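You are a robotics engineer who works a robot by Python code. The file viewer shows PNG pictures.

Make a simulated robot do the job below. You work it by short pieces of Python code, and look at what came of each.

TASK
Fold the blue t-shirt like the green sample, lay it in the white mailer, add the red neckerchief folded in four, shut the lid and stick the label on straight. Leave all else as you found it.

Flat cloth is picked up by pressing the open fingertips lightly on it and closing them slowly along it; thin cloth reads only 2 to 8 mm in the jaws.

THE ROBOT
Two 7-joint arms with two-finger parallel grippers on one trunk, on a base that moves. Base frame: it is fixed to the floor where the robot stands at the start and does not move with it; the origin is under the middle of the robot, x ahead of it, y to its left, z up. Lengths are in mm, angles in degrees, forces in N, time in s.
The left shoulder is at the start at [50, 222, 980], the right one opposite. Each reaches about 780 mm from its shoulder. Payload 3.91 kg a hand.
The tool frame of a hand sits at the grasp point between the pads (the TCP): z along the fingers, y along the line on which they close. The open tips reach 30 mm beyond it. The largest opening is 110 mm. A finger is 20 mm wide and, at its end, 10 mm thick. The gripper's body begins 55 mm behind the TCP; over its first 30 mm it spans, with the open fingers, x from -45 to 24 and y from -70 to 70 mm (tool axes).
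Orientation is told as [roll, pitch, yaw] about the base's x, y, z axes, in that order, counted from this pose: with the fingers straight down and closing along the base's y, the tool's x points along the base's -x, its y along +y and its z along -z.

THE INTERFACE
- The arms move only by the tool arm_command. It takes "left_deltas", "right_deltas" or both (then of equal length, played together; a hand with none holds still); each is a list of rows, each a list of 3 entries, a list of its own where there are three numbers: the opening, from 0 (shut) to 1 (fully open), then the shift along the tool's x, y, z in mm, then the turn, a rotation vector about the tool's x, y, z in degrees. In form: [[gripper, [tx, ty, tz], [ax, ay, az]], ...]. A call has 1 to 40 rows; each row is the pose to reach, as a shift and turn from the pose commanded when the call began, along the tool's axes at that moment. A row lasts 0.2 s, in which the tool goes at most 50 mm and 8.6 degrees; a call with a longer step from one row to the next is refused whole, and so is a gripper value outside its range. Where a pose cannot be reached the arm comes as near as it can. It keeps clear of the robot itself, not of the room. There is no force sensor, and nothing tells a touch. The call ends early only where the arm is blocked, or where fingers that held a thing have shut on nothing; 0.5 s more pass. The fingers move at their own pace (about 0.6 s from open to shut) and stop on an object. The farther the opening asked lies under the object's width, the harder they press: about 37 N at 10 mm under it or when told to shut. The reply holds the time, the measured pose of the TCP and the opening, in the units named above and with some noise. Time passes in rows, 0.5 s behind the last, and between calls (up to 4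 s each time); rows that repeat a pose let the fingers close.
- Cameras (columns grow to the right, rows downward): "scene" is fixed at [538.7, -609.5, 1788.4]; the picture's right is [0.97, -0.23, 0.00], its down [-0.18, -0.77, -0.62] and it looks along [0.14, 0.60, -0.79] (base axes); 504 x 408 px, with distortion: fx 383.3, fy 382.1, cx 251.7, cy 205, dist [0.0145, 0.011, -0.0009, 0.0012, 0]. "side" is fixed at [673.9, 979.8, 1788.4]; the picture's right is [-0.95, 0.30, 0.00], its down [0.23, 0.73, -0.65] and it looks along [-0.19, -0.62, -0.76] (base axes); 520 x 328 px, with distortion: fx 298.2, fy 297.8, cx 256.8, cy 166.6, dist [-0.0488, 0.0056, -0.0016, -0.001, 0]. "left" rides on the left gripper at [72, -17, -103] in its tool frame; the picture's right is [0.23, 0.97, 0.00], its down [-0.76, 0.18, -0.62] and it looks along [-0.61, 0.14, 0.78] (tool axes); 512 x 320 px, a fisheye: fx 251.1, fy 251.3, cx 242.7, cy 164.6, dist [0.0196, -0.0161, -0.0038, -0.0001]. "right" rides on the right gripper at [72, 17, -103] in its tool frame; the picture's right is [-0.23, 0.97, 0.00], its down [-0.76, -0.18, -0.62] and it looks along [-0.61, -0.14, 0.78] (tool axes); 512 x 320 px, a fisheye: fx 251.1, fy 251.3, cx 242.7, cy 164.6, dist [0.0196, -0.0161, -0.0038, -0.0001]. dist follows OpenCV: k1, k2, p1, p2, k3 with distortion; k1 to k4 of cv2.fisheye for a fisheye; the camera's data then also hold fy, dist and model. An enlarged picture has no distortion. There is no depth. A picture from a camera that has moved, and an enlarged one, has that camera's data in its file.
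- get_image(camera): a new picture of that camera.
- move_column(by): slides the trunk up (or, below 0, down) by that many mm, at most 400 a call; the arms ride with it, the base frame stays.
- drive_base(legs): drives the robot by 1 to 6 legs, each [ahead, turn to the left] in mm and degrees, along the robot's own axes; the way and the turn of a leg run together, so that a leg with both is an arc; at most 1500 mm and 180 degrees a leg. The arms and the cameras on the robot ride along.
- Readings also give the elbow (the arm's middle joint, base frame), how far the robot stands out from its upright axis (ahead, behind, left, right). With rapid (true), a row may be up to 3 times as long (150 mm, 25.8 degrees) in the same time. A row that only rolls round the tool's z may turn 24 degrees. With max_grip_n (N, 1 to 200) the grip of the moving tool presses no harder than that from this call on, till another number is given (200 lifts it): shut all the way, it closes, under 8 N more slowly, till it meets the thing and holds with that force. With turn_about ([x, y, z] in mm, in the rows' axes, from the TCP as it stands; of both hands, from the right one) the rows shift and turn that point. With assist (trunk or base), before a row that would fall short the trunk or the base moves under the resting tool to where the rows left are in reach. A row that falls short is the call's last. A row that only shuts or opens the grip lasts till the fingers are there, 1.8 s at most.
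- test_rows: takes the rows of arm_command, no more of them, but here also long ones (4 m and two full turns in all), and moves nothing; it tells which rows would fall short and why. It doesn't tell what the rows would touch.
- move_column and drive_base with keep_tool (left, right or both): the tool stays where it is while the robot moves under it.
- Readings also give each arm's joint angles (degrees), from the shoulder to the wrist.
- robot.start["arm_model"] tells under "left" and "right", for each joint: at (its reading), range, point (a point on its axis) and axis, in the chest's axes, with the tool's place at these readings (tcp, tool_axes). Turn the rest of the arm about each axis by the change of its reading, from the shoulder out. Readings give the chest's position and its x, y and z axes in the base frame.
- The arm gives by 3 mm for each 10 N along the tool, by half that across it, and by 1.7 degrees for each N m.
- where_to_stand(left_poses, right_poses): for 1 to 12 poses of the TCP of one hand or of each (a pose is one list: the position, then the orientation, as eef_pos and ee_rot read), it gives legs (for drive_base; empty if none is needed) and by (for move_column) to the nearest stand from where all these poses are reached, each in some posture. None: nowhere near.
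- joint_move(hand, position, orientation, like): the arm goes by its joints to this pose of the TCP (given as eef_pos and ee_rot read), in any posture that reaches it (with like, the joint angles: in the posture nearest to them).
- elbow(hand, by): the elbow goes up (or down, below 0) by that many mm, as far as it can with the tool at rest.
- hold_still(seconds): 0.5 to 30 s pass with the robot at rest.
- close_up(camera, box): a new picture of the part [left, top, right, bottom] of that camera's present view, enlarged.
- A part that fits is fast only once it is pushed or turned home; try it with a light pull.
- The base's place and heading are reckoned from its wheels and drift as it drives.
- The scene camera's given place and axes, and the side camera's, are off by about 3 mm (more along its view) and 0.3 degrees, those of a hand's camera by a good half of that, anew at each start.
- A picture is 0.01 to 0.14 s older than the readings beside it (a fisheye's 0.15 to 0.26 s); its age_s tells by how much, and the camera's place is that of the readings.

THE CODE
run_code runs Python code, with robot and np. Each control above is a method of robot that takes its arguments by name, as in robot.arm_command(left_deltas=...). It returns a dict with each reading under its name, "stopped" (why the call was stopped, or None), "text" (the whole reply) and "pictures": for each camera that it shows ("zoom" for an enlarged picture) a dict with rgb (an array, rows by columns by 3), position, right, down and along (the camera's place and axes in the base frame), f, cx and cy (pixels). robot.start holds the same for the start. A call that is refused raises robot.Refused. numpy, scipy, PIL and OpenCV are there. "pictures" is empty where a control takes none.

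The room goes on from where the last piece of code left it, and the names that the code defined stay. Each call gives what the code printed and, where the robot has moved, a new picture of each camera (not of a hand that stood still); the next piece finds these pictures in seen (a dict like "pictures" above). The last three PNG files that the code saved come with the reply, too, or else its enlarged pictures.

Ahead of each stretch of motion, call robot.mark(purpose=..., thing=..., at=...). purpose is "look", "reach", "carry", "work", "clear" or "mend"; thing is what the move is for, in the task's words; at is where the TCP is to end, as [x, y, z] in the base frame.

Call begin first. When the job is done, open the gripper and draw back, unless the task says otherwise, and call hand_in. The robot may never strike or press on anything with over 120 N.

Request:
begin()

```text
The code runs in /workdir/runs/start0.
clock: 0.0
left_eef_pos: [294.5, 398.6, 980.7]
left_ee_rot: [0.1, -0.1, 0.0]
left_gripper_width: 110.1
left_joint angles: [18.7, 116.7, 2.5, 113.0, 122.4, -99.3, 21.8]
left_elbow: [26.0, 488.0, 1113.0]
right_eef_pos: [388.0, -309.8, 952.0]
right_ee_rot: [0.1, -0.1, 0.0]
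right_gripper_width: 110.1
right_joint angles: [-30.4, 121.7, 46.3, 105.9, 119.1, -92.8, 36.8]
right_elbow: [147.1, -468.0, 1118.0]
trunk travel left (down, up): [-222.0, 261.0]
robot x, y, heading: [1.1, 1.1, 0.2]
stands out: [440.0, 290.0, 560.0, 540.0]
chest position: [-0.0, 0.0, 979.6]
chest axes: [[1.0, 0.0, 0.0], [0.0, 1.0, 0.0], [0.0, 0.0, 1.0]]
at 0 s; pictures: scene, right, left, side
```

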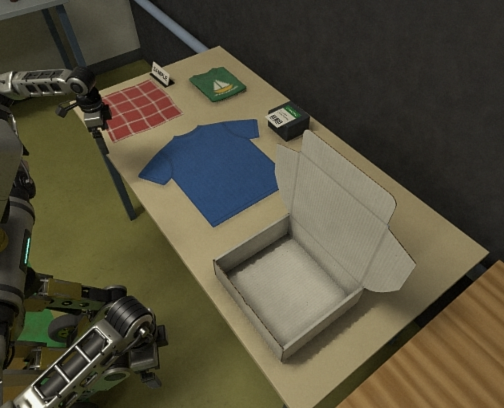

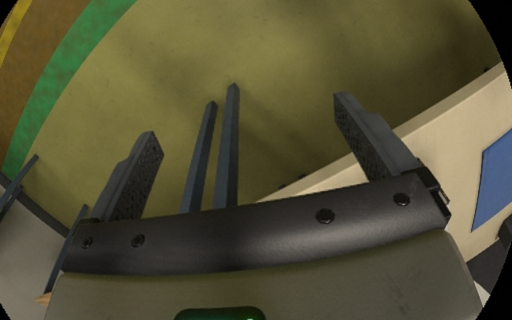

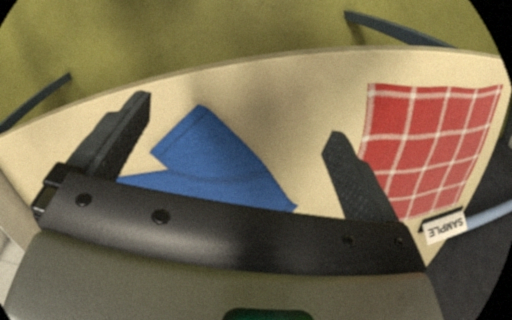

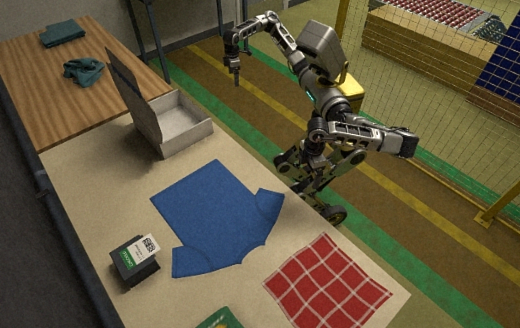

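```python
print(robot.start.keys())
for k,v in robot.start.items():
    if k not in('pictures',): print(k, v if k!='text' else '')
for c,p in robot.start['pictures'].items():
    print(c,{k:(v if k!='rgb' else v.shape) for k,v in p.items()})
r=robot.close_up(camera='scene',box=[200,120,430,370])
r2=robot.close_up(camera='scene',box=[130,50,330,240])
r3=robot.close_up(camera='side',box=[90,40,230,170])
print({k:(v if k!='rgb' else v.shape) for k,v in r['pictures']['zoom'].items()})
```

```text
dict_keys(['stopped', 'text', 'clock', 'left_eef_pos', 'left_ee_rot', 'left_gripper_width', 'left_joint angles', 'left_elbow', 'right_eef_pos', 'right_ee_rot', 'right_gripper_width', 'right_joint angles', 'right_elbow', 'trunk travel left (down, up)', 'robot x, y, heading', 'stands out', 'chest position', 'chest axes', 'pictures', 'arm_model'])
stopped None
text 
clock 0.0
left_eef_pos [294.5, 398.6, 980.7]
left_ee_rot [0.1, -0.1, 0.0]
left_gripper_width 110.1
left_joint angles [18.7, 116.7, 2.5, 113.0, 122.4, -99.3, 21.8]
left_elbow [26.0, 488.0, 1113.0]
right_eef_pos [388.0, -309.8, 952.0]
right_ee_rot [0.1, -0.1, 0.0]
right_gripper_width 110.1
right_joint angles [-30.4, 121.7, 46.3, 105.9, 119.1, -92.8, 36.8]
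right_elbow [147.1, -468.0, 1118.0]
trunk travel left (down, up) [-222.0, 261.0]
robot x, y, heading [1.1, 1.1, 0.2]
stands out [440.0, 290.0, 560.0, 540.0]
chest position [-0.0, 0.0, 979.6]
chest axes [[1.0, 0.0, 0.0], [0.0, 1.0, 0.0], [0.0, 0.0, 1.0]]
arm_model {'left': {'at': [18.66, 116.71, 2.51, 113.01, 122.45, -99.31, 21.83], 'range': [[-66.0, 170.0], [-23.0, 147.0], [-147.0, 147.0], [2.0, 144.0], [-164.0, 164.0], [-115.0, 115.0], [-172.0, 172.0]], 'point': [[50.0, 157.8, 0.0], [50.0, 222.2, 0.0], [37.2, 302.0, 38.0], [25.9, 487.7, 133.9], [114.9, 470.1, 159.4], [294.3, 398.2, 191.1], [294.4, 398.3, 136.1]], 'axis': [[0.0, -1.0, 0.0], [0.9474, 0.0, 0.3199], [0.1438, -0.8933, -0.4259], [0.327, 0.4491, -0.8315], [-0.9159, 0.3673, -0.1618], [-0.3718, -0.9283, -0.0024], [-0.0009, -0.0022, 1.0]], 'slides': [False, False, False, False, False, False, False], 'tcp': [294.5, 398.6, 1.1], 'tool_axes': [[-1.0, 0.0, -0.0009], [0.0, 1.0, 0.0022], [0.0009, 0.0022, -1.0]]}, 'right': {'at': [-30.4, 121.7, 46.26, 105.87, 119.08, -92.76, 36.81], 'range': [[-66.0, 170.0], [-23.0, 147.0], [-147.0, 147.0], [2.0, 144.0], [-164.0, 164.0], [-115.0, 115.0], [-172.0, 172.0]], 'point': [[50.0, -157.8, 0.0], [50.0, -222.2, 0.0], [73.7, -298.2, 40.5], [147.3, -467.9, 138.5], [231.1, -427.1, 152.7], [387.8, -310.0, 162.4], [387.8, -309.9, 107.4]], 'axis': [[0.0, -1.0, 0.0], [-0.8625, 0.0, 0.5061], [0.2659, -0.8509, 0.4532], [-0.3254, 0.3633, 0.873], [0.8001, 0.5978, 0.0495], [0.5986, -0.8011, -0.0002], [0.0009, 0.001, -1.0]], 'slides': [False, False, False, False, False, False, False], 'tcp': [388.0, -309.8, -27.6], 'tool_axes': [[-1.0, 0.0007, -0.0009], [0.0007, 1.0, 0.001], [0.0009, 0.001, -1.0]]}}
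scene {'position': array([ 538.7, -609.5, 1788.4]), 'right': array([ 0.9722, -0.2341,  0.    ]), 'down': array([-0.1842, -0.7651, -0.6171]), 'along': array([ 0.1444,  0.5999, -0.7869]), 'f': 383.3, 'cx': 251.7, 'cy': 205.0, 'fy': 382.1, 'dist': array([ 0.0145,  0.011 , -0.0009,  0.0012,  0.    ]), 'model': 'radial', 'age_s': 0.023, 'rgb': (408, 504, 3)}
right {'position': array([ 316.5, -293.6, 1054.5]), 'right': array([0.2282, 0.9736, 0.002 ]), 'down': array([ 0.7598, -0.1792,  0.6249]), 'along': array([ 0.6088, -0.1412, -0.7806]), 'f': 251.1, 'cx': 242.7, 'cy': 164.6, 'fy': 251.3, 'dist': array([ 0.0196, -0.0161, -0.0038, -0.0001]), 'model': 'fisheye', 'age_s': 0.169, 'rgb': (320, 512, 3)}
left {'position': array([ 222.2,  382.3, 1083.9]), 'right': array([-0.2272,  0.9739,  0.0018]), 'down': array([0.76  , 0.1761, 0.6256]), 'along': array([ 0.6089,  0.1435, -0.7801]), 'f': 251.1, 'cx': 242.7, 'cy': 164.6, 'fy': 251.3, 'dist': array([ 0.0196, -0.0161, -0.0038, -0.0001]), 'model': 'fisheye', 'age_s': 0.224, 'rgb': (320, 512, 3)}
side {'position': array([ 673.9,  979.8, 1788.4]), 'right': array([-0.9535,  0.3014,  0.    ]), 'down': array([ 0.2301,  0.7279, -0.6459]), 'along': array([-0.1947, -0.6158, -0.7634]), 'f': 298.2, 'cx': 256.8, 'cy': 166.6, 'fy': 297.8, 'dist': array([-0.0488,  0.0056, -0.0016, -0.001 ,  0.    ]), 'model': 'radial', 'age_s': 0.043, 'rgb': (328, 520, 3)}
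{'position': array([ 538.7, -609.5, 1788.4]), 'right': array([ 0.9722, -0.2341,  0.    ]), 'down': array([-0.1842, -0.7651, -0.6171]), 'along': array([ 0.1444,  0.5999, -0.7869]), 'f': 625.3, 'cx': 149.4, 'cy': 138.8, 'age_s': 0.023, 'rgb': (408, 504, 3)}
at 0 s; pictures: 002_zoom.png, 003_zoom.png, 004_zoom.png
```

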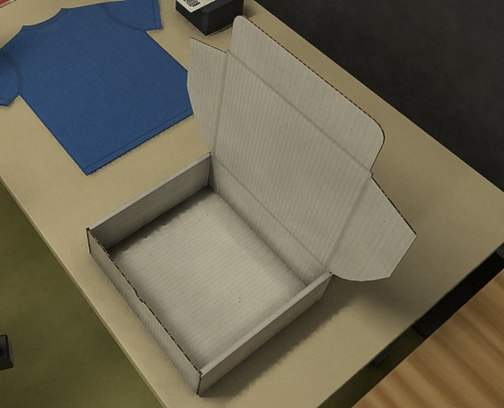

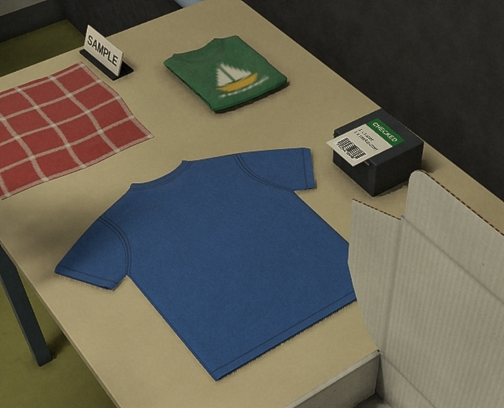

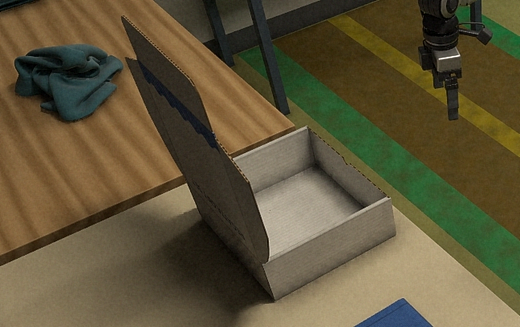

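```python
import cv2, numpy as np
from PIL import Image, ImageDraw
from scipy.spatial.transform import Rotation as Rot
np.set_printoptions(precision=1,suppress=True,linewidth=160)
def cam_R(p): return np.array([p['right'],p['down'],p['along']],float)
def ray(p,uv):
    uv=np.array(uv,float).reshape(-1,1,2)
    K=np.array([[p['f'],0,p['cx']],[0,p.get('fy',p['f']),p['cy']],[0,0,1]],float)
    m=p.get('model')
    if m=='fisheye': n=cv2.fisheye.undistortPoints(uv,K,np.array(p['dist'],float))
    elif m=='radial': n=cv2.undistortPoints(uv,K,np.array(p['dist'],float))
    else: n=cv2.undistortPoints(uv,K,None)
    n=n.reshape(-1,2); d=np.c_[n,np.ones(len(n))]@cam_R(p)
    return d/np.linalg.norm(d,axis=1,keepdims=True)
def onz(p,uv,z):
    d=ray(p,uv); o=np.array(p['position'],float)
    return o+d*((z-o[2])/d[:,2])[:,None]
def proj(p,P):
    P=np.array(P,float).reshape(-1,3); c=(P-np.array(p['position']))@cam_R(p).T
    K=np.array([[p['f'],0,p['cx']],[0,p.get('fy',p['f']),p['cy']],[0,0,1]],float)
    m=p.get('model')
    if m=='fisheye':
        r=np.hypot(c[:,0],c[:,1]); th=np.arctan2(r,c[:,2]); k=p['dist']
        td=th*(1+k[0]*th**2+k[1]*th**4+k[2]*th**6+k[3]*th**8); s=td/np.maximum(r,1e-9)
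        return np.c_[K[0,0]*c[:,0]*s+K[0,2],K[1,1]*c[:,1]*s+K[1,2]]
    uv,_=cv2.projectPoints(c.reshape(-1,1,3),np.zeros(3),np.zeros(3),K,np.array(p['dist'],float) if m=='radial' else None)
    return uv.reshape(-1,2)
def tri(*obs):
    A=np.zeros((3,3));b=np.zeros(3);L=[]
    for p,uv in obs:
        d=ray(p,uv)[0];o=np.array(p['position'],float);M=np.eye(3)-np.outer(d,d);A+=M;b+=M@o;L.append((M,o))
    X=np.linalg.solve(A,b)
    return X,[round(float(np.linalg.norm(M@(X-o))),1) for M,o in L]
def show(p,name,s=2,grid=True,pts=None,lines=None):
    im=Image.fromarray(np.asarray(p['rgb']).astype(np.uint8)); w,h=im.size
    im=im.resize((w*s,h*s),Image.BICUBIC); d=ImageDraw.Draw(im)
    if grid:
        for x in range(0,w,50):
            d.line([((x+.5)*s,0),((x+.5)*s,8)],fill=(255,255,0)); d.text(((x+.5)*s+2,8),str(x),fill=(255,255,0))
        for y in range(0,h,50):
            d.line([(0,(y+.5)*s),(8,(y+.5)*s)],fill=(255,255,0)); d.text((10,(y+.5)*s-4),str(y),fill=(255,255,0))
    if pts is not None:
        for u,v in proj(p,pts):
            u=(u+.5)*s;v=(v+.5)*s; d.ellipse([u-2,v-2,u+2,v+2],outline=(255,0,255))
    if lines is not None:
        for L in lines:
            L=np.array(L,float); Q=np.vstack([np.linspace(L[i],L[i+1],12) for i in range(len(L)-1)])
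            d.line([((u+.5)*s,(v+.5)*s) for u,v in proj(p,Q)],fill=(255,0,255))
    im.save(name)
def zoom(cam,box):
    return robot.close_up(camera=cam,box=[int(b) for b in box])['pictures']['zoom']
S0=robot.start['pictures']
zs=zoom('scene',[175,55,260,124]); show(zs,'a.png')
zl=zoom('scene',[250,85,334,153]); show(zl,'b.png')
zl2=zoom('side',[92,225,187,300]); show(zl2,'c.png')
```

```text
at 0 s; pictures: a.png, b.png, c.png
```

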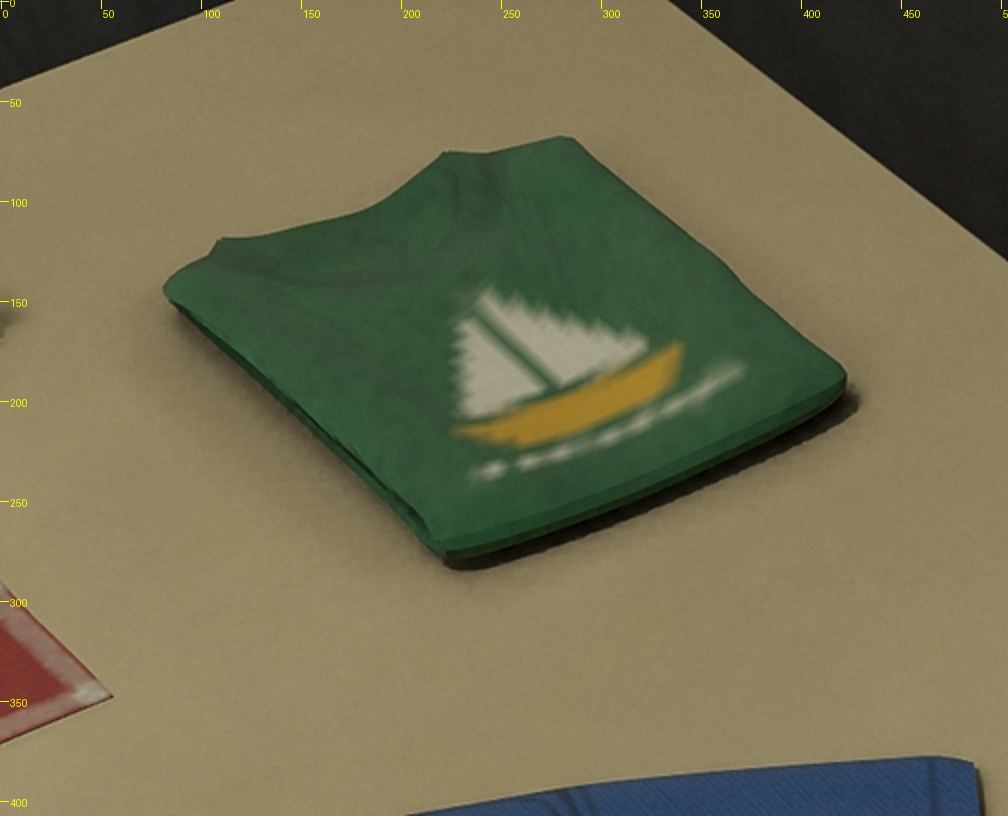

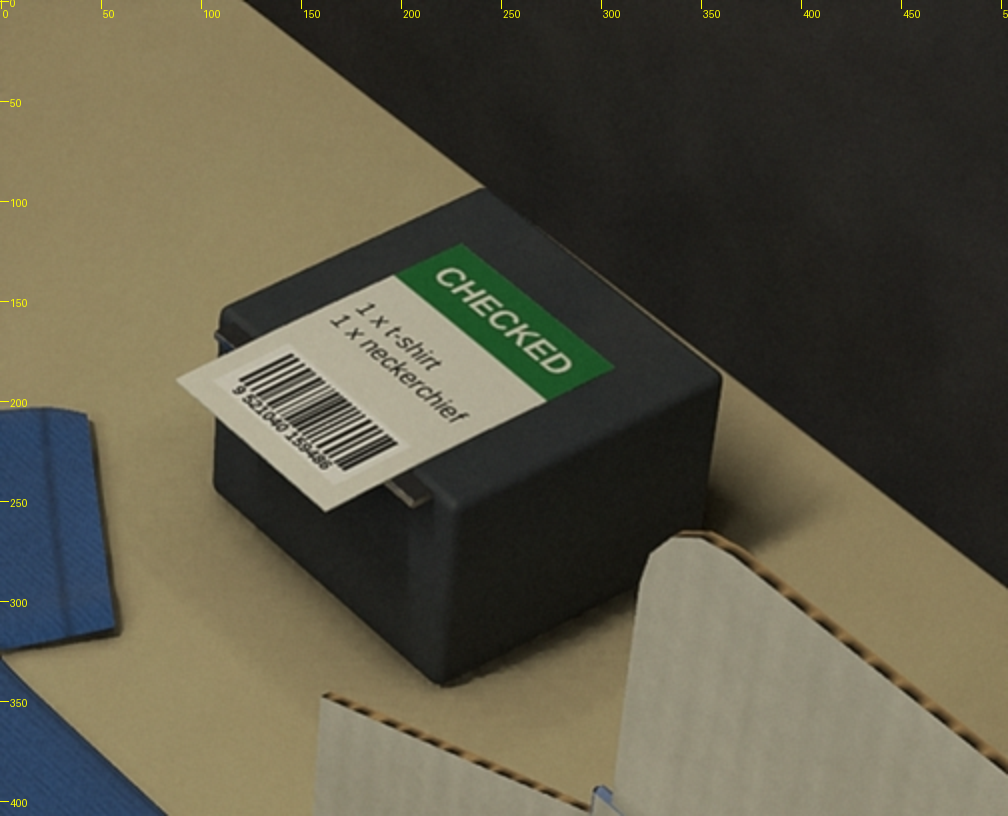

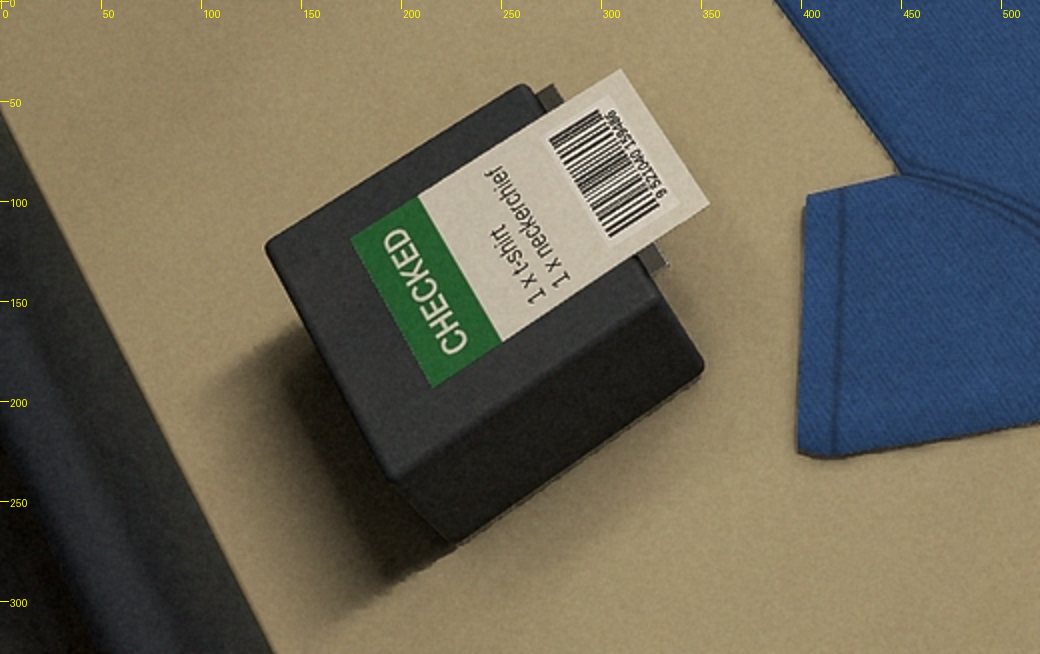

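```python
zA=zoom('scene',[125,95,305,240]); show(zA,'a.png')
zB=zoom('side',[115,150,330,285]); show(zB,'b.png')
zC=zoom('side',[245,222,415,328]); show(zC,'c.png')
```

```text
at 0 s; pictures: a.png, b.png, c.png
```

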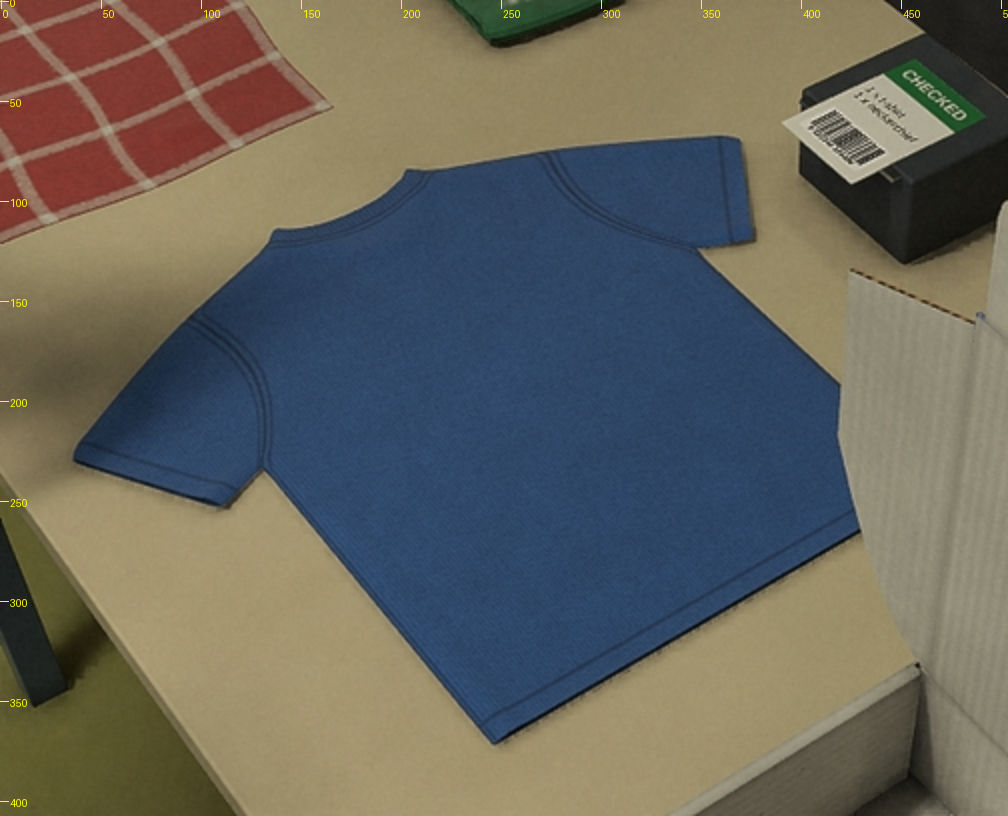

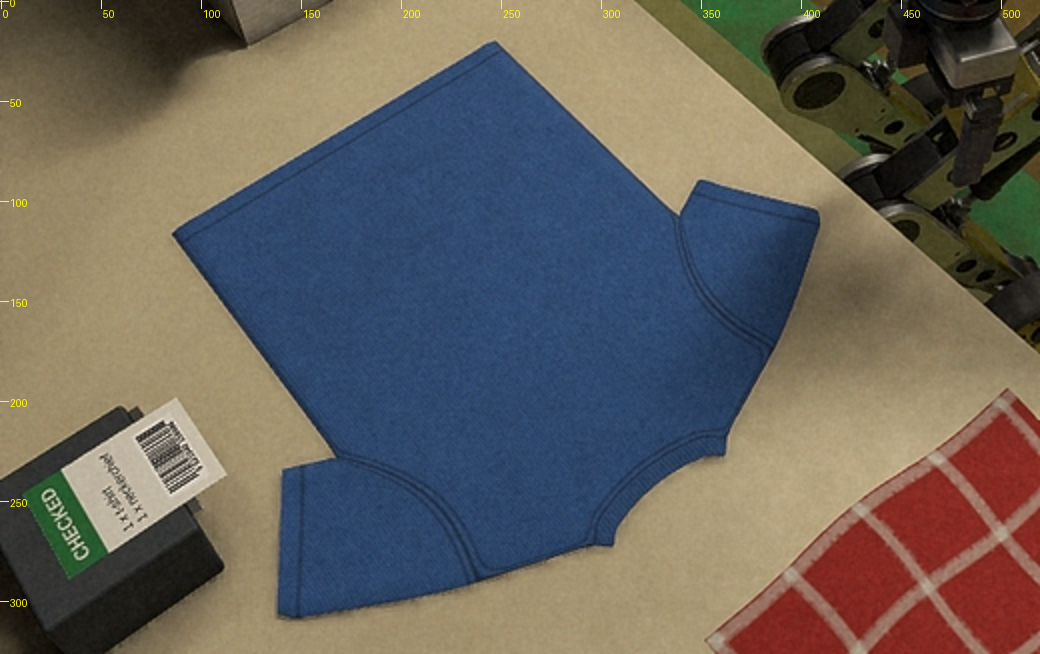

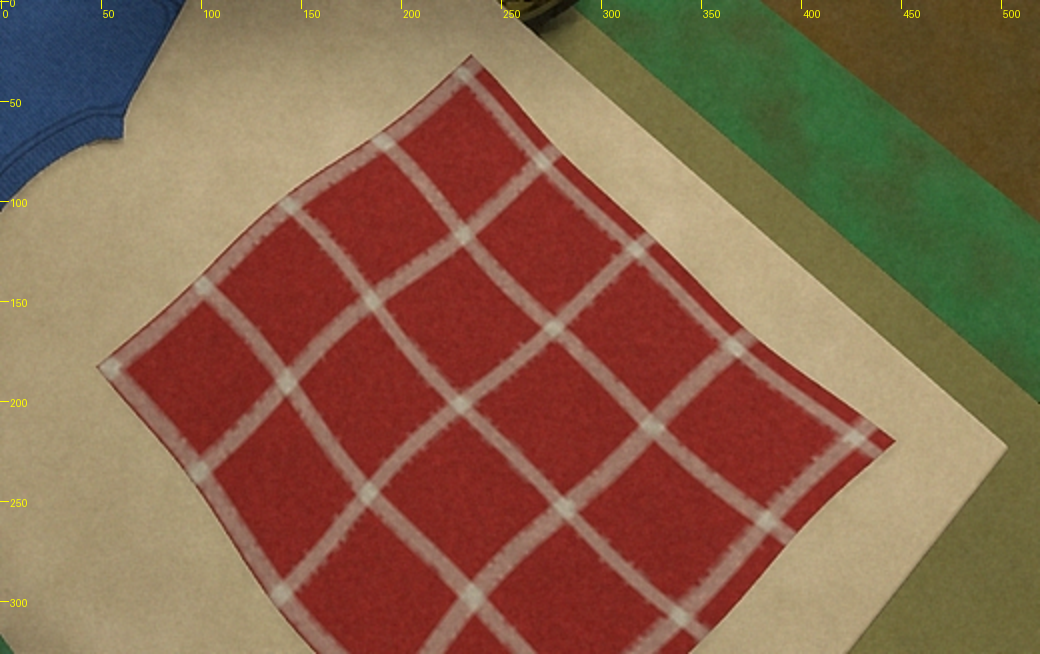

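```python
h=lambda u,v:((u+.5)/2-.5,(v+.5)/2-.5)
pairs={'hem_near':((495,743),(495,42)),'pit_near':((264,469),(680,215)),'cuff_near_lo':((228,507),(700,181)),'cuff_near_hi':((74,460),(820,212)),
'neck_near':((275,230),(724,455)),'neck_far':((407,170),(612,545)),'cuff_far_hi':((740,139),(278,615)),'cuff_far_lo':((755,240),(283,470)),'pit_far':((697,249),(338,457)),
'kerch':((332,107),(705,641)),'lab1':((782,123),(227,474)),'lab2':((853,185),(176,398))}
for k,(a,b) in pairs.items(): print(k,*tri((zA,h(*a)),(zB,h(*b))))
lab={'l1':((176,379),(710,203)),'l2':((326,512),(621,69)),'l3':((615,367),(350,238)),'l4':((462,243),(432,388))}
for k,(a,b) in lab.items(): print(k,*tri((zl,h(*a)),(zl2,h(*b))))
print('printer foot',onz(zl,h(440,686),750),onz(zl2,h(705,370),750))
```

```text
hem_near [580.9  85.4 801.3] [1.5, 1.5]
pit_near [476.2 323.6 800.2] [3.2, 3.2]
cuff_near_lo [450.6 296.2 801.9] [4.2, 4.2]
cuff_near_hi [362.7 357.6 801.7] [3.1, 3.1]
neck_near [508.5 540.7 800.5] [2.1, 2.1]
neck_far [606.  581.6 800. ] [1.5, 1.5]
cuff_far_hi [840.2 559.5 799.7] [1.8, 1.8]
cuff_far_lo [823.7 453.4 800.8] [2.3, 2.3]
pit_far [783.6 454.9 799.9] [2.4, 2.4]
kerch [563.5 665.1 798.2] [1.8, 1.8]
lab1 [849.3 482.9 872.3] [1.5, 1.5]
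lab2 [878.2 413.1 871.5] [1.5, 1.5]
l1 [849.1 483.4 872.3] [1.6, 1.6]
l2 [877.6 413.5 871.6] [1.5, 1.5]
l3 [982.8 456.3 872.9] [1.3, 1.3]
l4 [954.6 526.5 872.6] [1.4, 1.4]
printer foot [[937.1 457.5 750. ]] [[880.2 493.  750. ]]
at 0 s; pictures: none, as the robot has not moved
```

```python
TZ=798.
def ortho(p,x0,x1,y0,y1,z,mm=1.0):
    # picture: up = +x, left = +y
    xs=np.arange(x1,x0,-mm); ys=np.arange(y1,y0,-mm)
    X,Y=np.meshgrid(xs,ys,indexing='ij'); P=np.c_[X.ravel(),Y.ravel(),np.full(X.size,z)]
    uv=proj(p,P).astype(np.float32)
    return cv2.remap(np.asarray(p['rgb']).astype(np.uint8),uv[:,0].reshape(X.shape),uv[:,1].reshape(X.shape),cv2.INTER_CUBIC)
def boxfor(cam,x0,x1,y0,y1,z):
    uv=proj(S0[cam],[[x,y,z] for x in(x0,x1) for y in(y0,y1)]); H,W=S0[cam]['rgb'].shape[:2]
    return [max(0,uv[:,0].min()-2),max(0,uv[:,1].min()-2),min(W,uv[:,0].max()+2),min(H,uv[:,1].max()+2)]
def topview(cam,x0,x1,y0,y1,name,z=None,mm=0.6,step=50,lines=None,gain=1.0,pts=None):
    z=TZ+2 if z is None else z
    p=cam if isinstance(cam,dict) else zoom(cam,boxfor(cam,x0,x1,y0,y1,z))
    a=ortho(p,x0,x1,y0,y1,z,mm); a=np.clip(a.astype(float)*gain,0,255).astype(np.uint8)
    im=Image.fromarray(a); d=ImageDraw.Draw(im,'RGBA')
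    for x in range(int(np.ceil(x0/step))*step,int(x1),step):
        v=(x1-x)/mm; d.line([(0,v),(im.size[0],v)],fill=(255,255,255,60)); d.text((2,v),str(x),fill=(255,255,0))
    for y in range(int(np.ceil(y0/step))*step,int(y1),step):
        u=(y1-y)/mm; d.line([(u,0),(u,im.size[1])],fill=(255,255,255,60)); d.text((u+2,2),str(y),fill=(255,255,0))
    for L in (lines or []):
        d.line([((y1-q[1])/mm,(x1-q[0])/mm) for q in L],fill=(255,0,255,255))
    for q in (pts if pts is not None else []):
        u,v=(y1-q[1])/mm,(x1-q[0])/mm; d.ellipse([u-3,v-3,u+3,v+3],outline=(255,255,0,255))
    im.save(name); return p
topview('scene',100,1350,-600,1100,'a.png',mm=1.5,step=100)
topview('scene',150,950,500,1100,'b.png',mm=0.8)
topview('side',300,950,0,650,'c.png',mm=0.7)
```

```text
at 0 s; pictures: a.png, b.png, c.png
```

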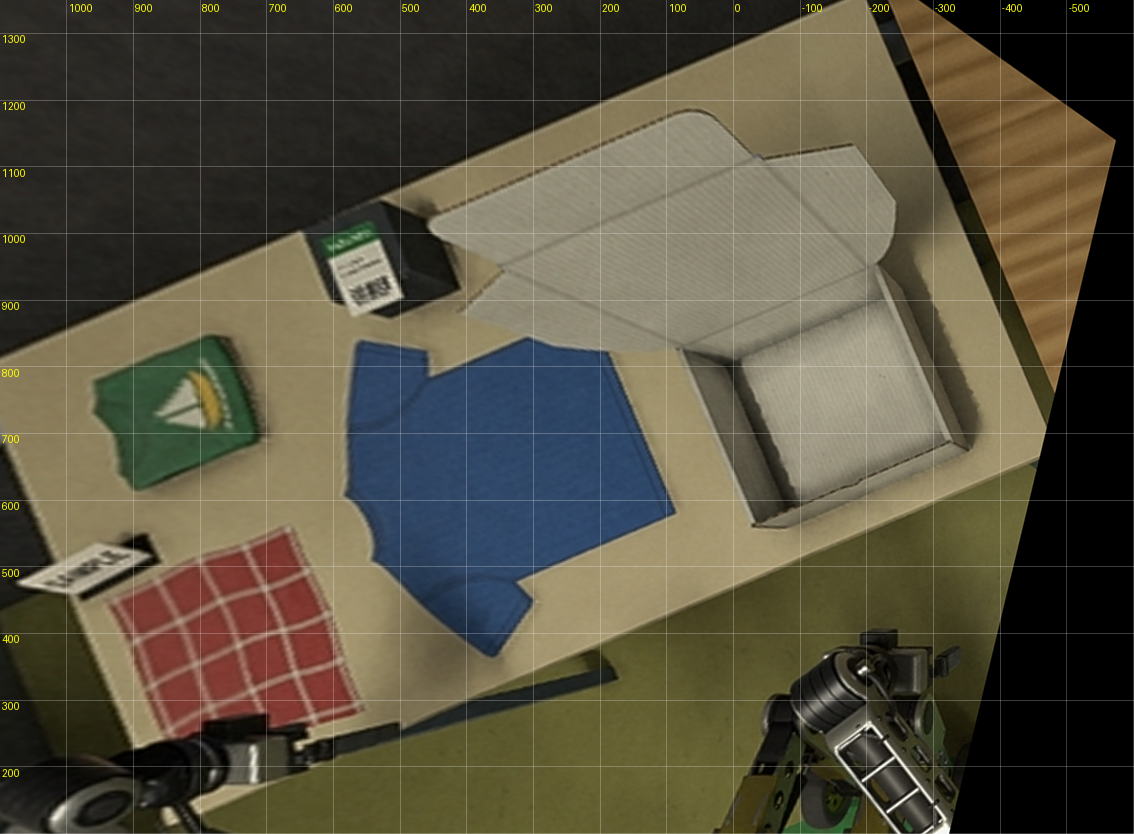

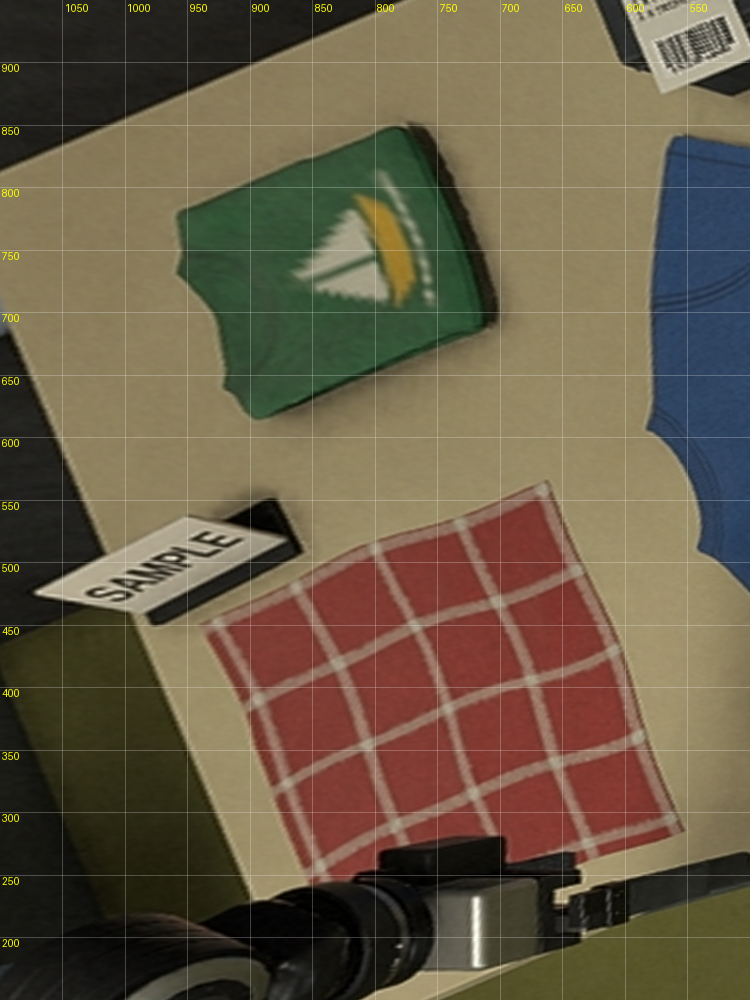

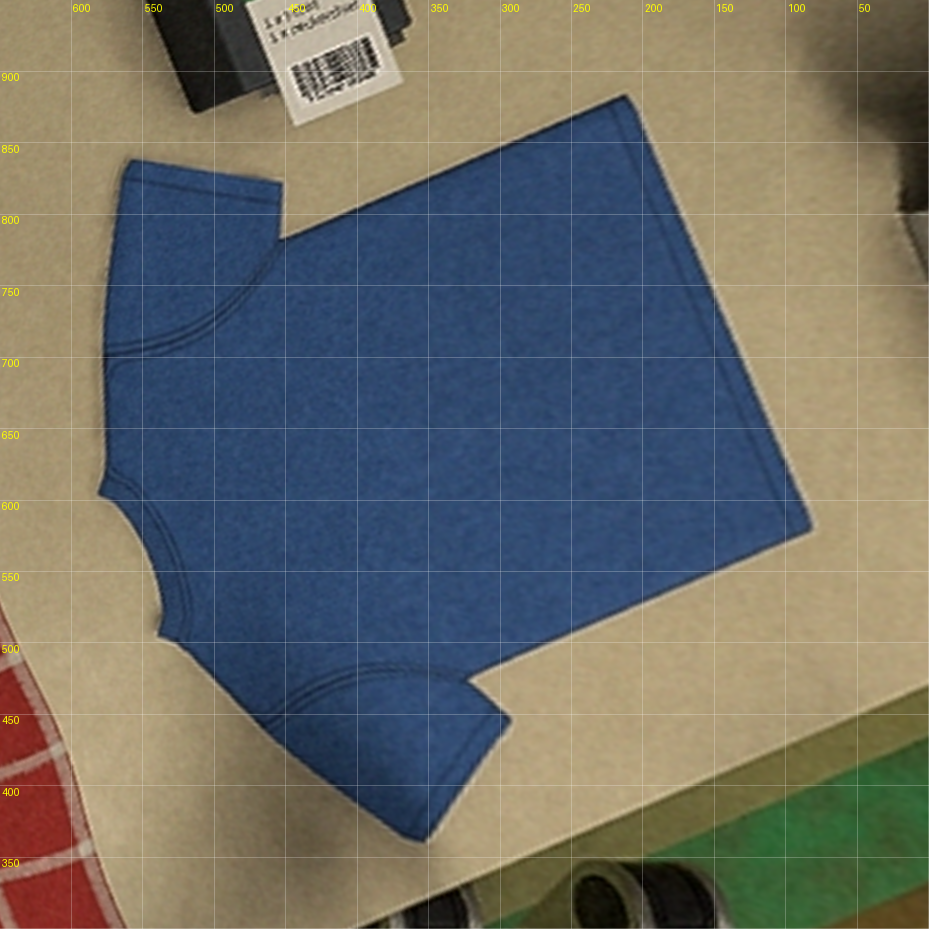

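```python
zb1=zoom('scene',[205,205,375,370]); show(zb1,'a.png')
zb2=zoom('scene',[262,120,425,305]); show(zb2,'b.png')
zb3=zoom('side',[95,42,225,165]); show(zb3,'c.png')
```

```text
at 0 s; pictures: a.png, b.png, c.png
```

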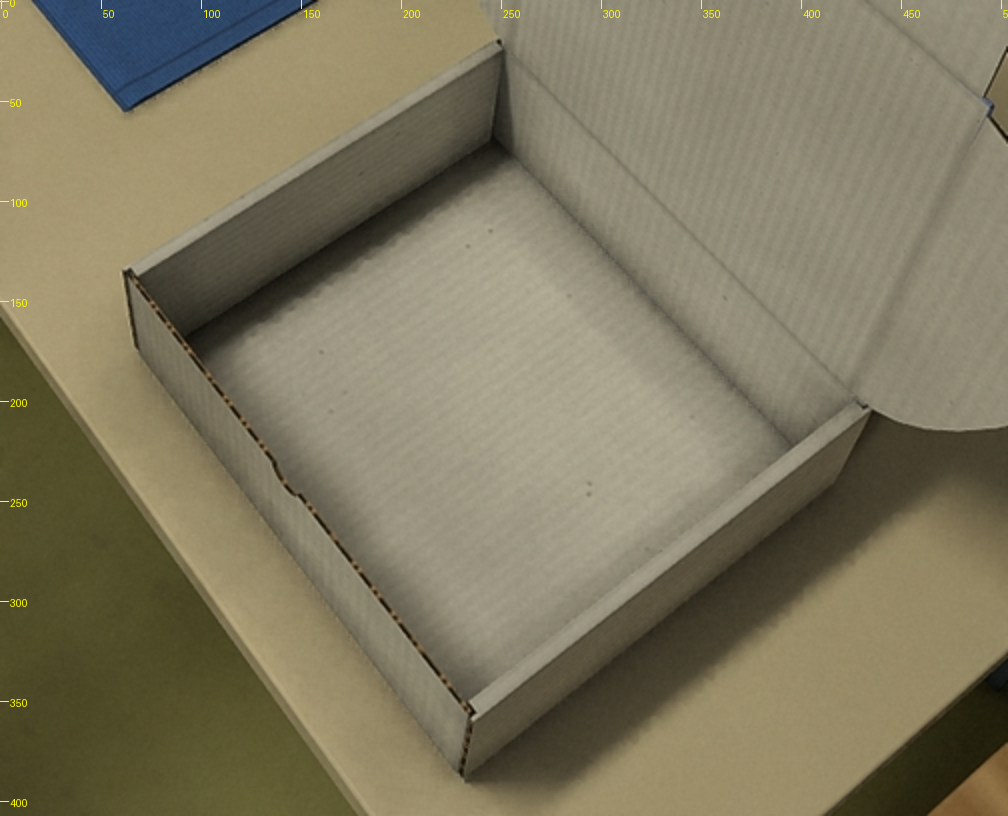

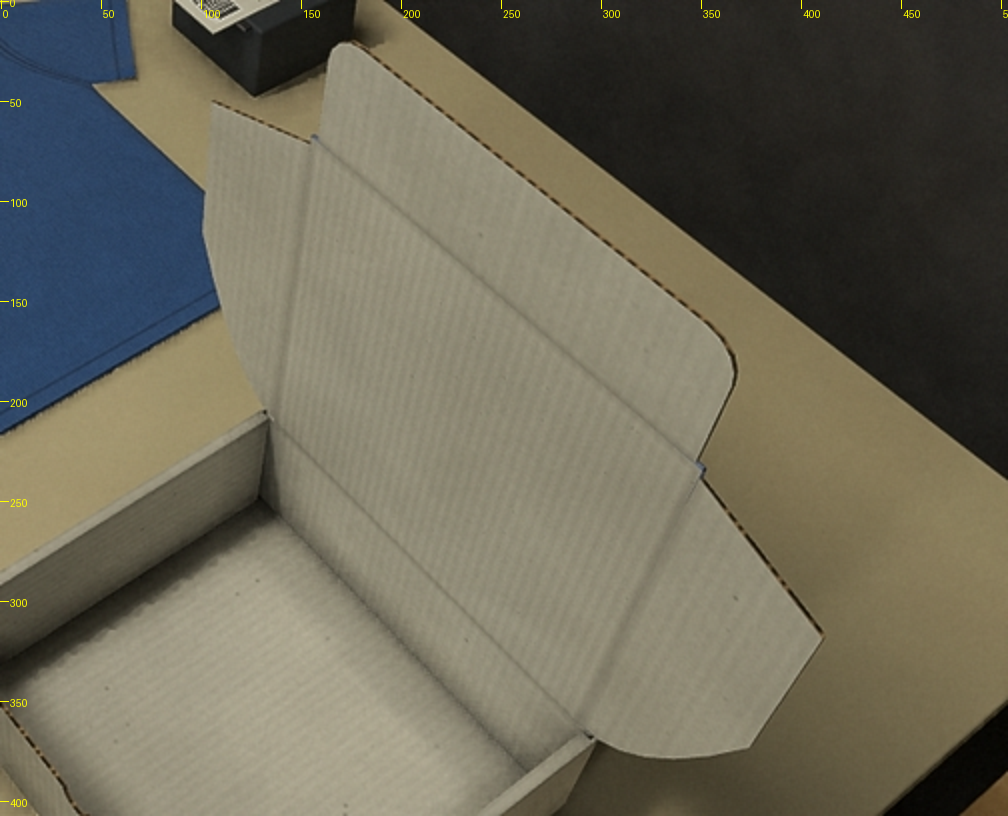

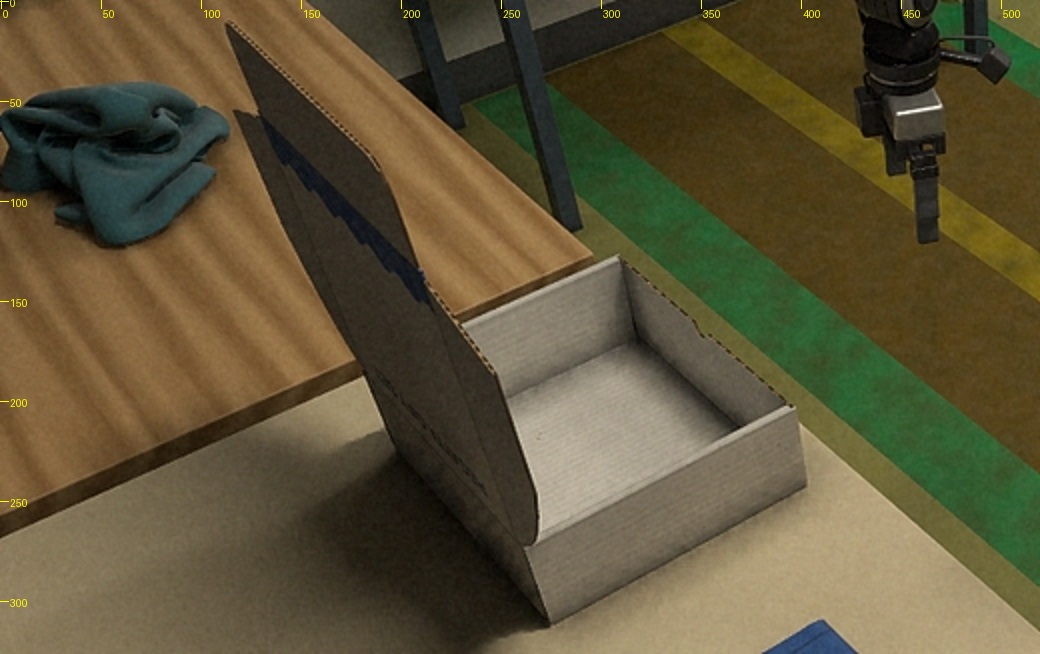

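```python
B={}
B['FL_top']=tri((zb1,h(126,271)),(zb3,h(795,407)))
B['FR_top']=tri((zb1,h(474,716)),(zb3,h(619,256)))
B['BL_top']=tri((zb1,h(499,41)),(zb3,h(526,546)))
B['FL_bot']=tri((zb1,h(136,347)),(zb3,h(806,486)))
B['lid_L']=tri((zb2,h(314,136)),(zb3,h(422,271)))
B['lid_R']=tri((zb2,h(704,467)),(zb3,h(260,117)))
B['flapL_tip']=tri((zb2,h(213,102)),(zb3,h(496,374)))
B['flapL_2']=tri((zb2,h(203,232)),(zb3,h(537,497)))
B['flapR_tip']=tri((zb2,h(823,635)),(zb3,h(234,110)))
B['notch']=tri((zb1,h(286,487)),(zb3,h(702,335)))
B['frontflap_L']=tri((zb2,h(360,45)),(zb3,h(372,160)))
B['frontflap_R']=tri((zb2,h(712,325)),(zb3,h(229,21)))
TH=np.radians(22.7)
U=np.array([np.cos(TH),np.sin(TH),0]);V=np.array([-np.sin(TH),np.cos(TH),0]);Z=np.array([0,0,1.])
RT=np.array([U,V,Z]).T
def toT(P): return np.array(P,float)@RT
def toB(P): return np.array(P,float)@RT.T
for k,(X,e) in B.items(): print(k,X,toT(X),e)
for k,(a,b) in pairs.items(): print(k,toT(tri((zA,h(*a)),(zB,h(*b)))[0]), toT(onz(zA,h(*a),801)),toT(onz(zB,h(*b),801)))
print('hem far',toT(onz(zB,h(173,234),801)))
for k,(a,b) in lab.items(): print(k,toT(tri((zl,h(*a)),(zl2,h(*b)))[0]))
print('FRbot',toT(onz(zb1,h(466,782),TZ)),'BRbot',toT(onz(zb1,h(835,483),TZ)),'BRtop',toT(onz(zb1,h(872,411),880)),'BLbot',toT(onz(zb3,h(551,624),TZ)))
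print('sample',toT(onz(zs,[h(165,290),h(445,555),h(846,378),h(570,137),h(222,238),h(445,153)],815)))
print('edge',toT(onz(zb1,[h(0,307),h(365,812)],TZ)),toT(onz(zC,[h(520,22),h(1007,446)],TZ)))
print('kerchief',toT(onz(zC,[h(472,55),h(895,441),h(97,367)],TZ)))
```

```text
FL_top [557.9 -84.  894.3] [ 482.3 -292.8  894.3] [1.9, 1.9]
FR_top [ 673.8 -354.   894.5] [ 485.  -586.6  894.5] [1.5, 1.5]
BL_top [799.1  17.3 894. ] [ 743.9 -292.4  894. ] [1.5, 1.5]
FL_bot [558.  -81.2 802.7] [ 483.4 -290.3  802.7] [0.9, 0.9]
lid_L [ 803.8    7.7 1152.5] [ 744.5 -303.1 1152.5] [0.8, 0.8]
lid_R [ 912.2 -239.3 1148.6] [ 749.2 -572.8 1148.6] [1.4, 1.4]
flapL_tip [ 771.    84.6 1115.2] [ 743.9 -219.5 1115.2] [1.0, 1.0]
flapL_2 [ 770.9   86.5 1003. ] [ 744.6 -217.7 1003. ] [1.0, 1.0]
flapR_tip [ 943.3 -317.9 1115.9] [ 747.5 -657.3 1115.9] [0.4, 0.4]
notch [ 616.3 -220.5  885.2] [ 483.5 -441.3  885.2] [0.5, 0.5]
frontflap_L [ 813.2  -10.2 1228.7] [ 746.3 -323.2 1228.7] [1.7, 1.7]
frontflap_R [ 901.4 -220.1 1232.5] [ 746.6 -550.9 1232.5] [0.1, 0.1]
hem_near [ 568.9 -145.4  801.3] [[ 570.3 -145.9  801. ]] [[ 567.4 -144.9  801. ]]
pit_near [564.2 114.8 800.2] [[566.6 112.2 801. ]] [[561.5 116.5 801. ]]
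cuff_near_lo [530.   99.4 801.9] [[533.7  97.7 801. ]] [[525.5 100.4 801. ]]
cuff_near_hi [472.6 189.9 801.7] [[475.2 188.5 801. ]] [[469.1 190.6 801. ]]
neck_near [677.8 302.6 800.5] [[679.4 300.8 801. ]] [[676.  303.6 801. ]]
neck_far [783.5 302.7 800. ] [[784.2 301.  801. ]] [[782.4 303.7 801. ]]
cuff_far_hi [991.  191.9 799.7] [[991.9 190.1 801. ]] [[989.4 193.5 801. ]]
cuff_far_lo [934.9 100.4 800.8] [[937.   99.5 801. ]] [[933.  101.7 801. ]]
pit_far [898.4 117.3 799.9] [[900.  115.5 801. ]] [[896.5 119.1 801. ]]
kerch [776.5 396.1 798.2] [[776.6 391.9 801. ]] [[775.5 397.6 801. ]]
lab1 [969.8 117.8 872.3] [[1026.6  186.5  801. ]] [[966.1  77.8 801. ]]
lab2 [969.6  42.2 871.5] [[1025.8  104.3  801. ]] [[965.9  -3.  801. ]]
hem far [[ 897.2 -142.5  801. ]]
l1 [969.8 118.3 872.3]
l2 [969.2  42.8 871.6]
l3 [1082.7   41.7  872.9]
l4 [1083.8  117.3  872.6]
FRbot [[ 486.9 -590.4  798. ]] BRbot [[ 751.8 -587.5  798. ]] BRtop [[ 755.7 -586.   880. ]] BLbot [[ 744.  -294.3  798. ]]
sample [[ 902.5  565.3  815. ]
 [ 900.7  372.9  815. ]
 [1072.   374.2  815. ]
 [1077.1  560.5  815. ]
 [ 936.3  581.4  815. ]
 [1033.   579.5  815. ]]
edge [[ 434.9 -219.   798. ]
 [ 437.4 -571.8  798. ]] [[430.2 407.3 798. ]
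 [427.4 745.3 798. ]]
kerchief [[470.9 403.1 798. ]
 [471.2 704.9 798. ]
 [774.6 396.8 798. ]]
at 0 s; pictures: none, as the robot has not moved
```

```python
z1=zoom('side',[215,0,425,235]); show(z1,'a.png',s=3)
z2=zoom('scene',[0,120,200,408]); show(z2,'b.png')
pl=robot.get_image(camera='left')['pictures']['left']; show(pl,'c.png')
```

```text
at 0 s; pictures: a.png, b.png, c.png
```

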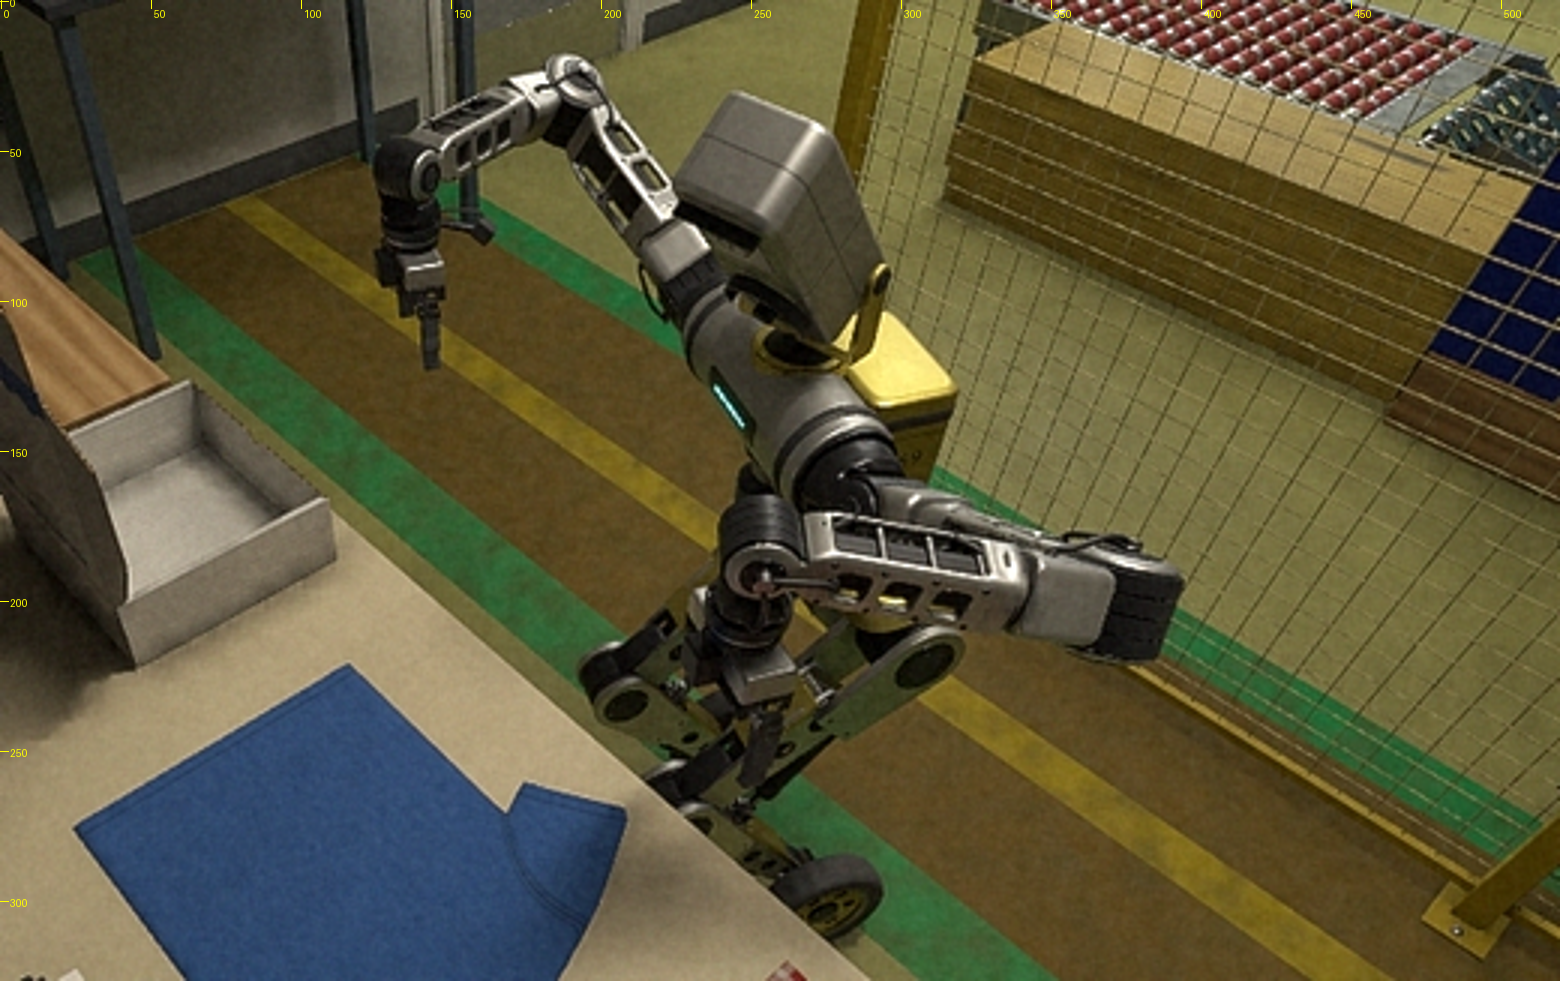

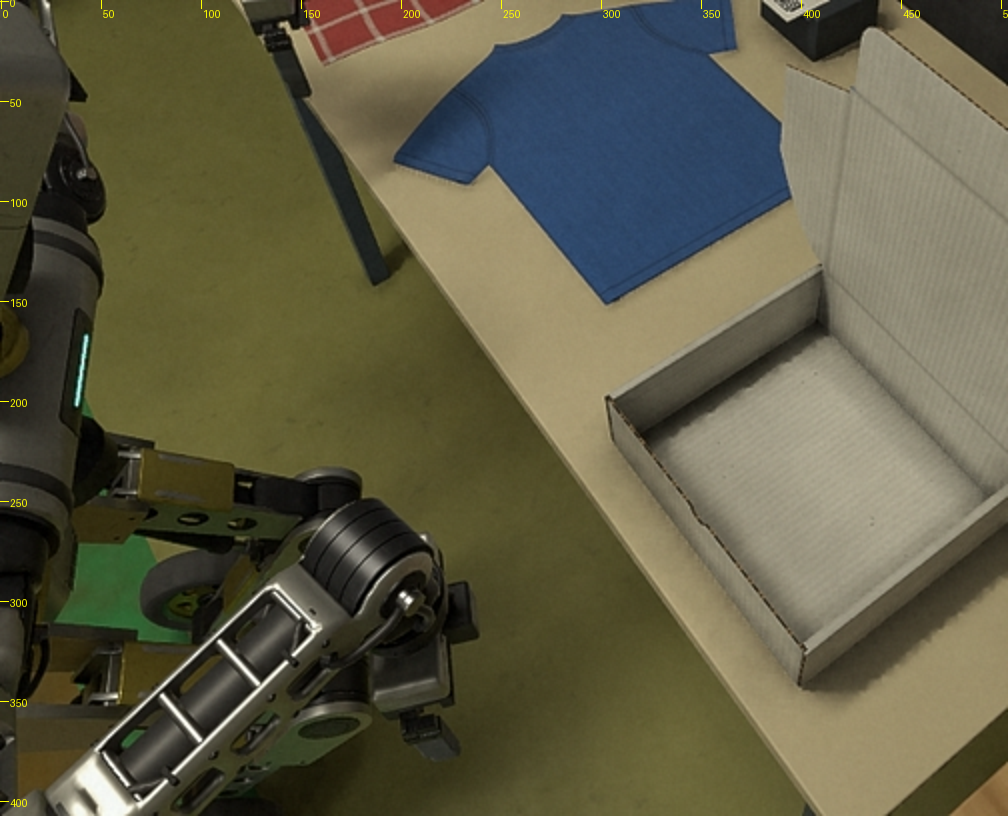

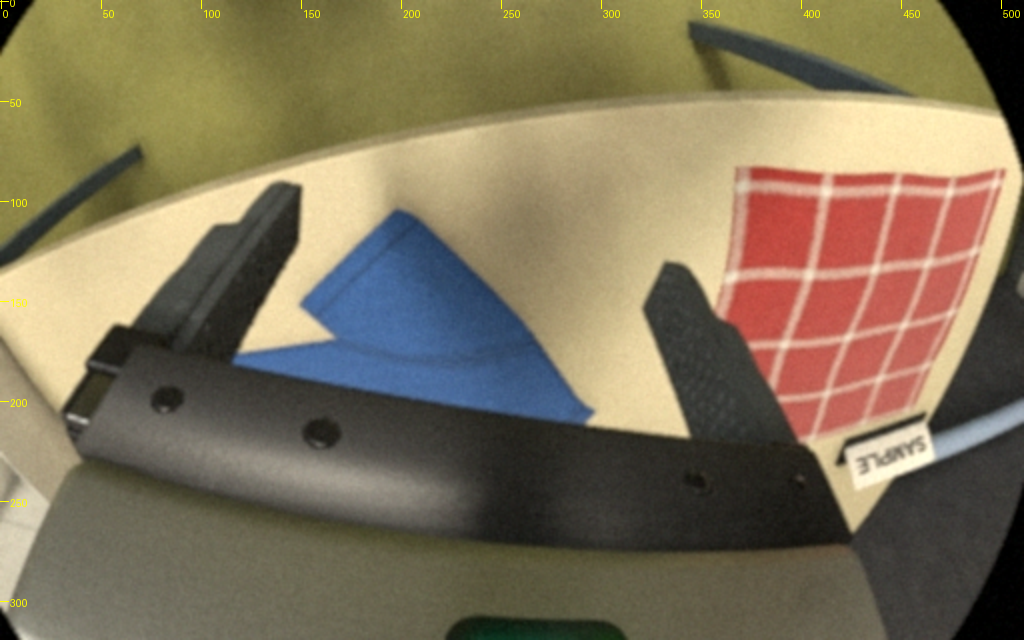

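```python
from scipy.optimize import least_squares
zK=zoom('scene',[85,70,195,150]); show(zK,'a.png')
zS=zoom('side',[180,290,260,328]); show(zS,'b.png')
print('legs',toT(onz(z2,h(382,283),0)),toT(onz(pl,h(690,25),0)),toT(onz(pl,h(143,150),0)),toT(onz(z1,((157+.5)/3-.5,(358+.5)/3-.5),0)))
print(tri((pl,h(398,209)),(zA,h(74,460)),(zB,h(820,212))))
print(tri((pl,h(300,305)),(zA,h(228,507)),(zB,h(700,181))))
print(tri((pl,h(736,168)),(zC,h(472,55))))
print(tri((pl,h(1005,170)),(zC,h(895,441))))
print(tri((pl,h(594,411)),(zA,h(275,230)),(zB,h(724,455))))
print([m for m in dir(robot) if not m.startswith('_')])
```

```text
legs [[481.  675.6   0. ]] [[468.  687.5   0. ]] [[ 486.8 -637.8    0. ]] [[  -16.7 -1957.4     0. ]]
(array([362.4, 358.4, 801.2]), [1.2, 3.3, 3.1])
(array([450.6, 297. , 801.7]), [1.0, 4.2, 4.3])
(array([280.1, 556.5, 803.6]), [1.0, 1.0])
(array([165.4, 833.1, 804.4]), [0.5, 0.5])
(array([508.4, 542.1, 801.1]), [2.0, 2.8, 2.1])
['Refused', 'start']
at 0 s; pictures: a.png, b.png
```

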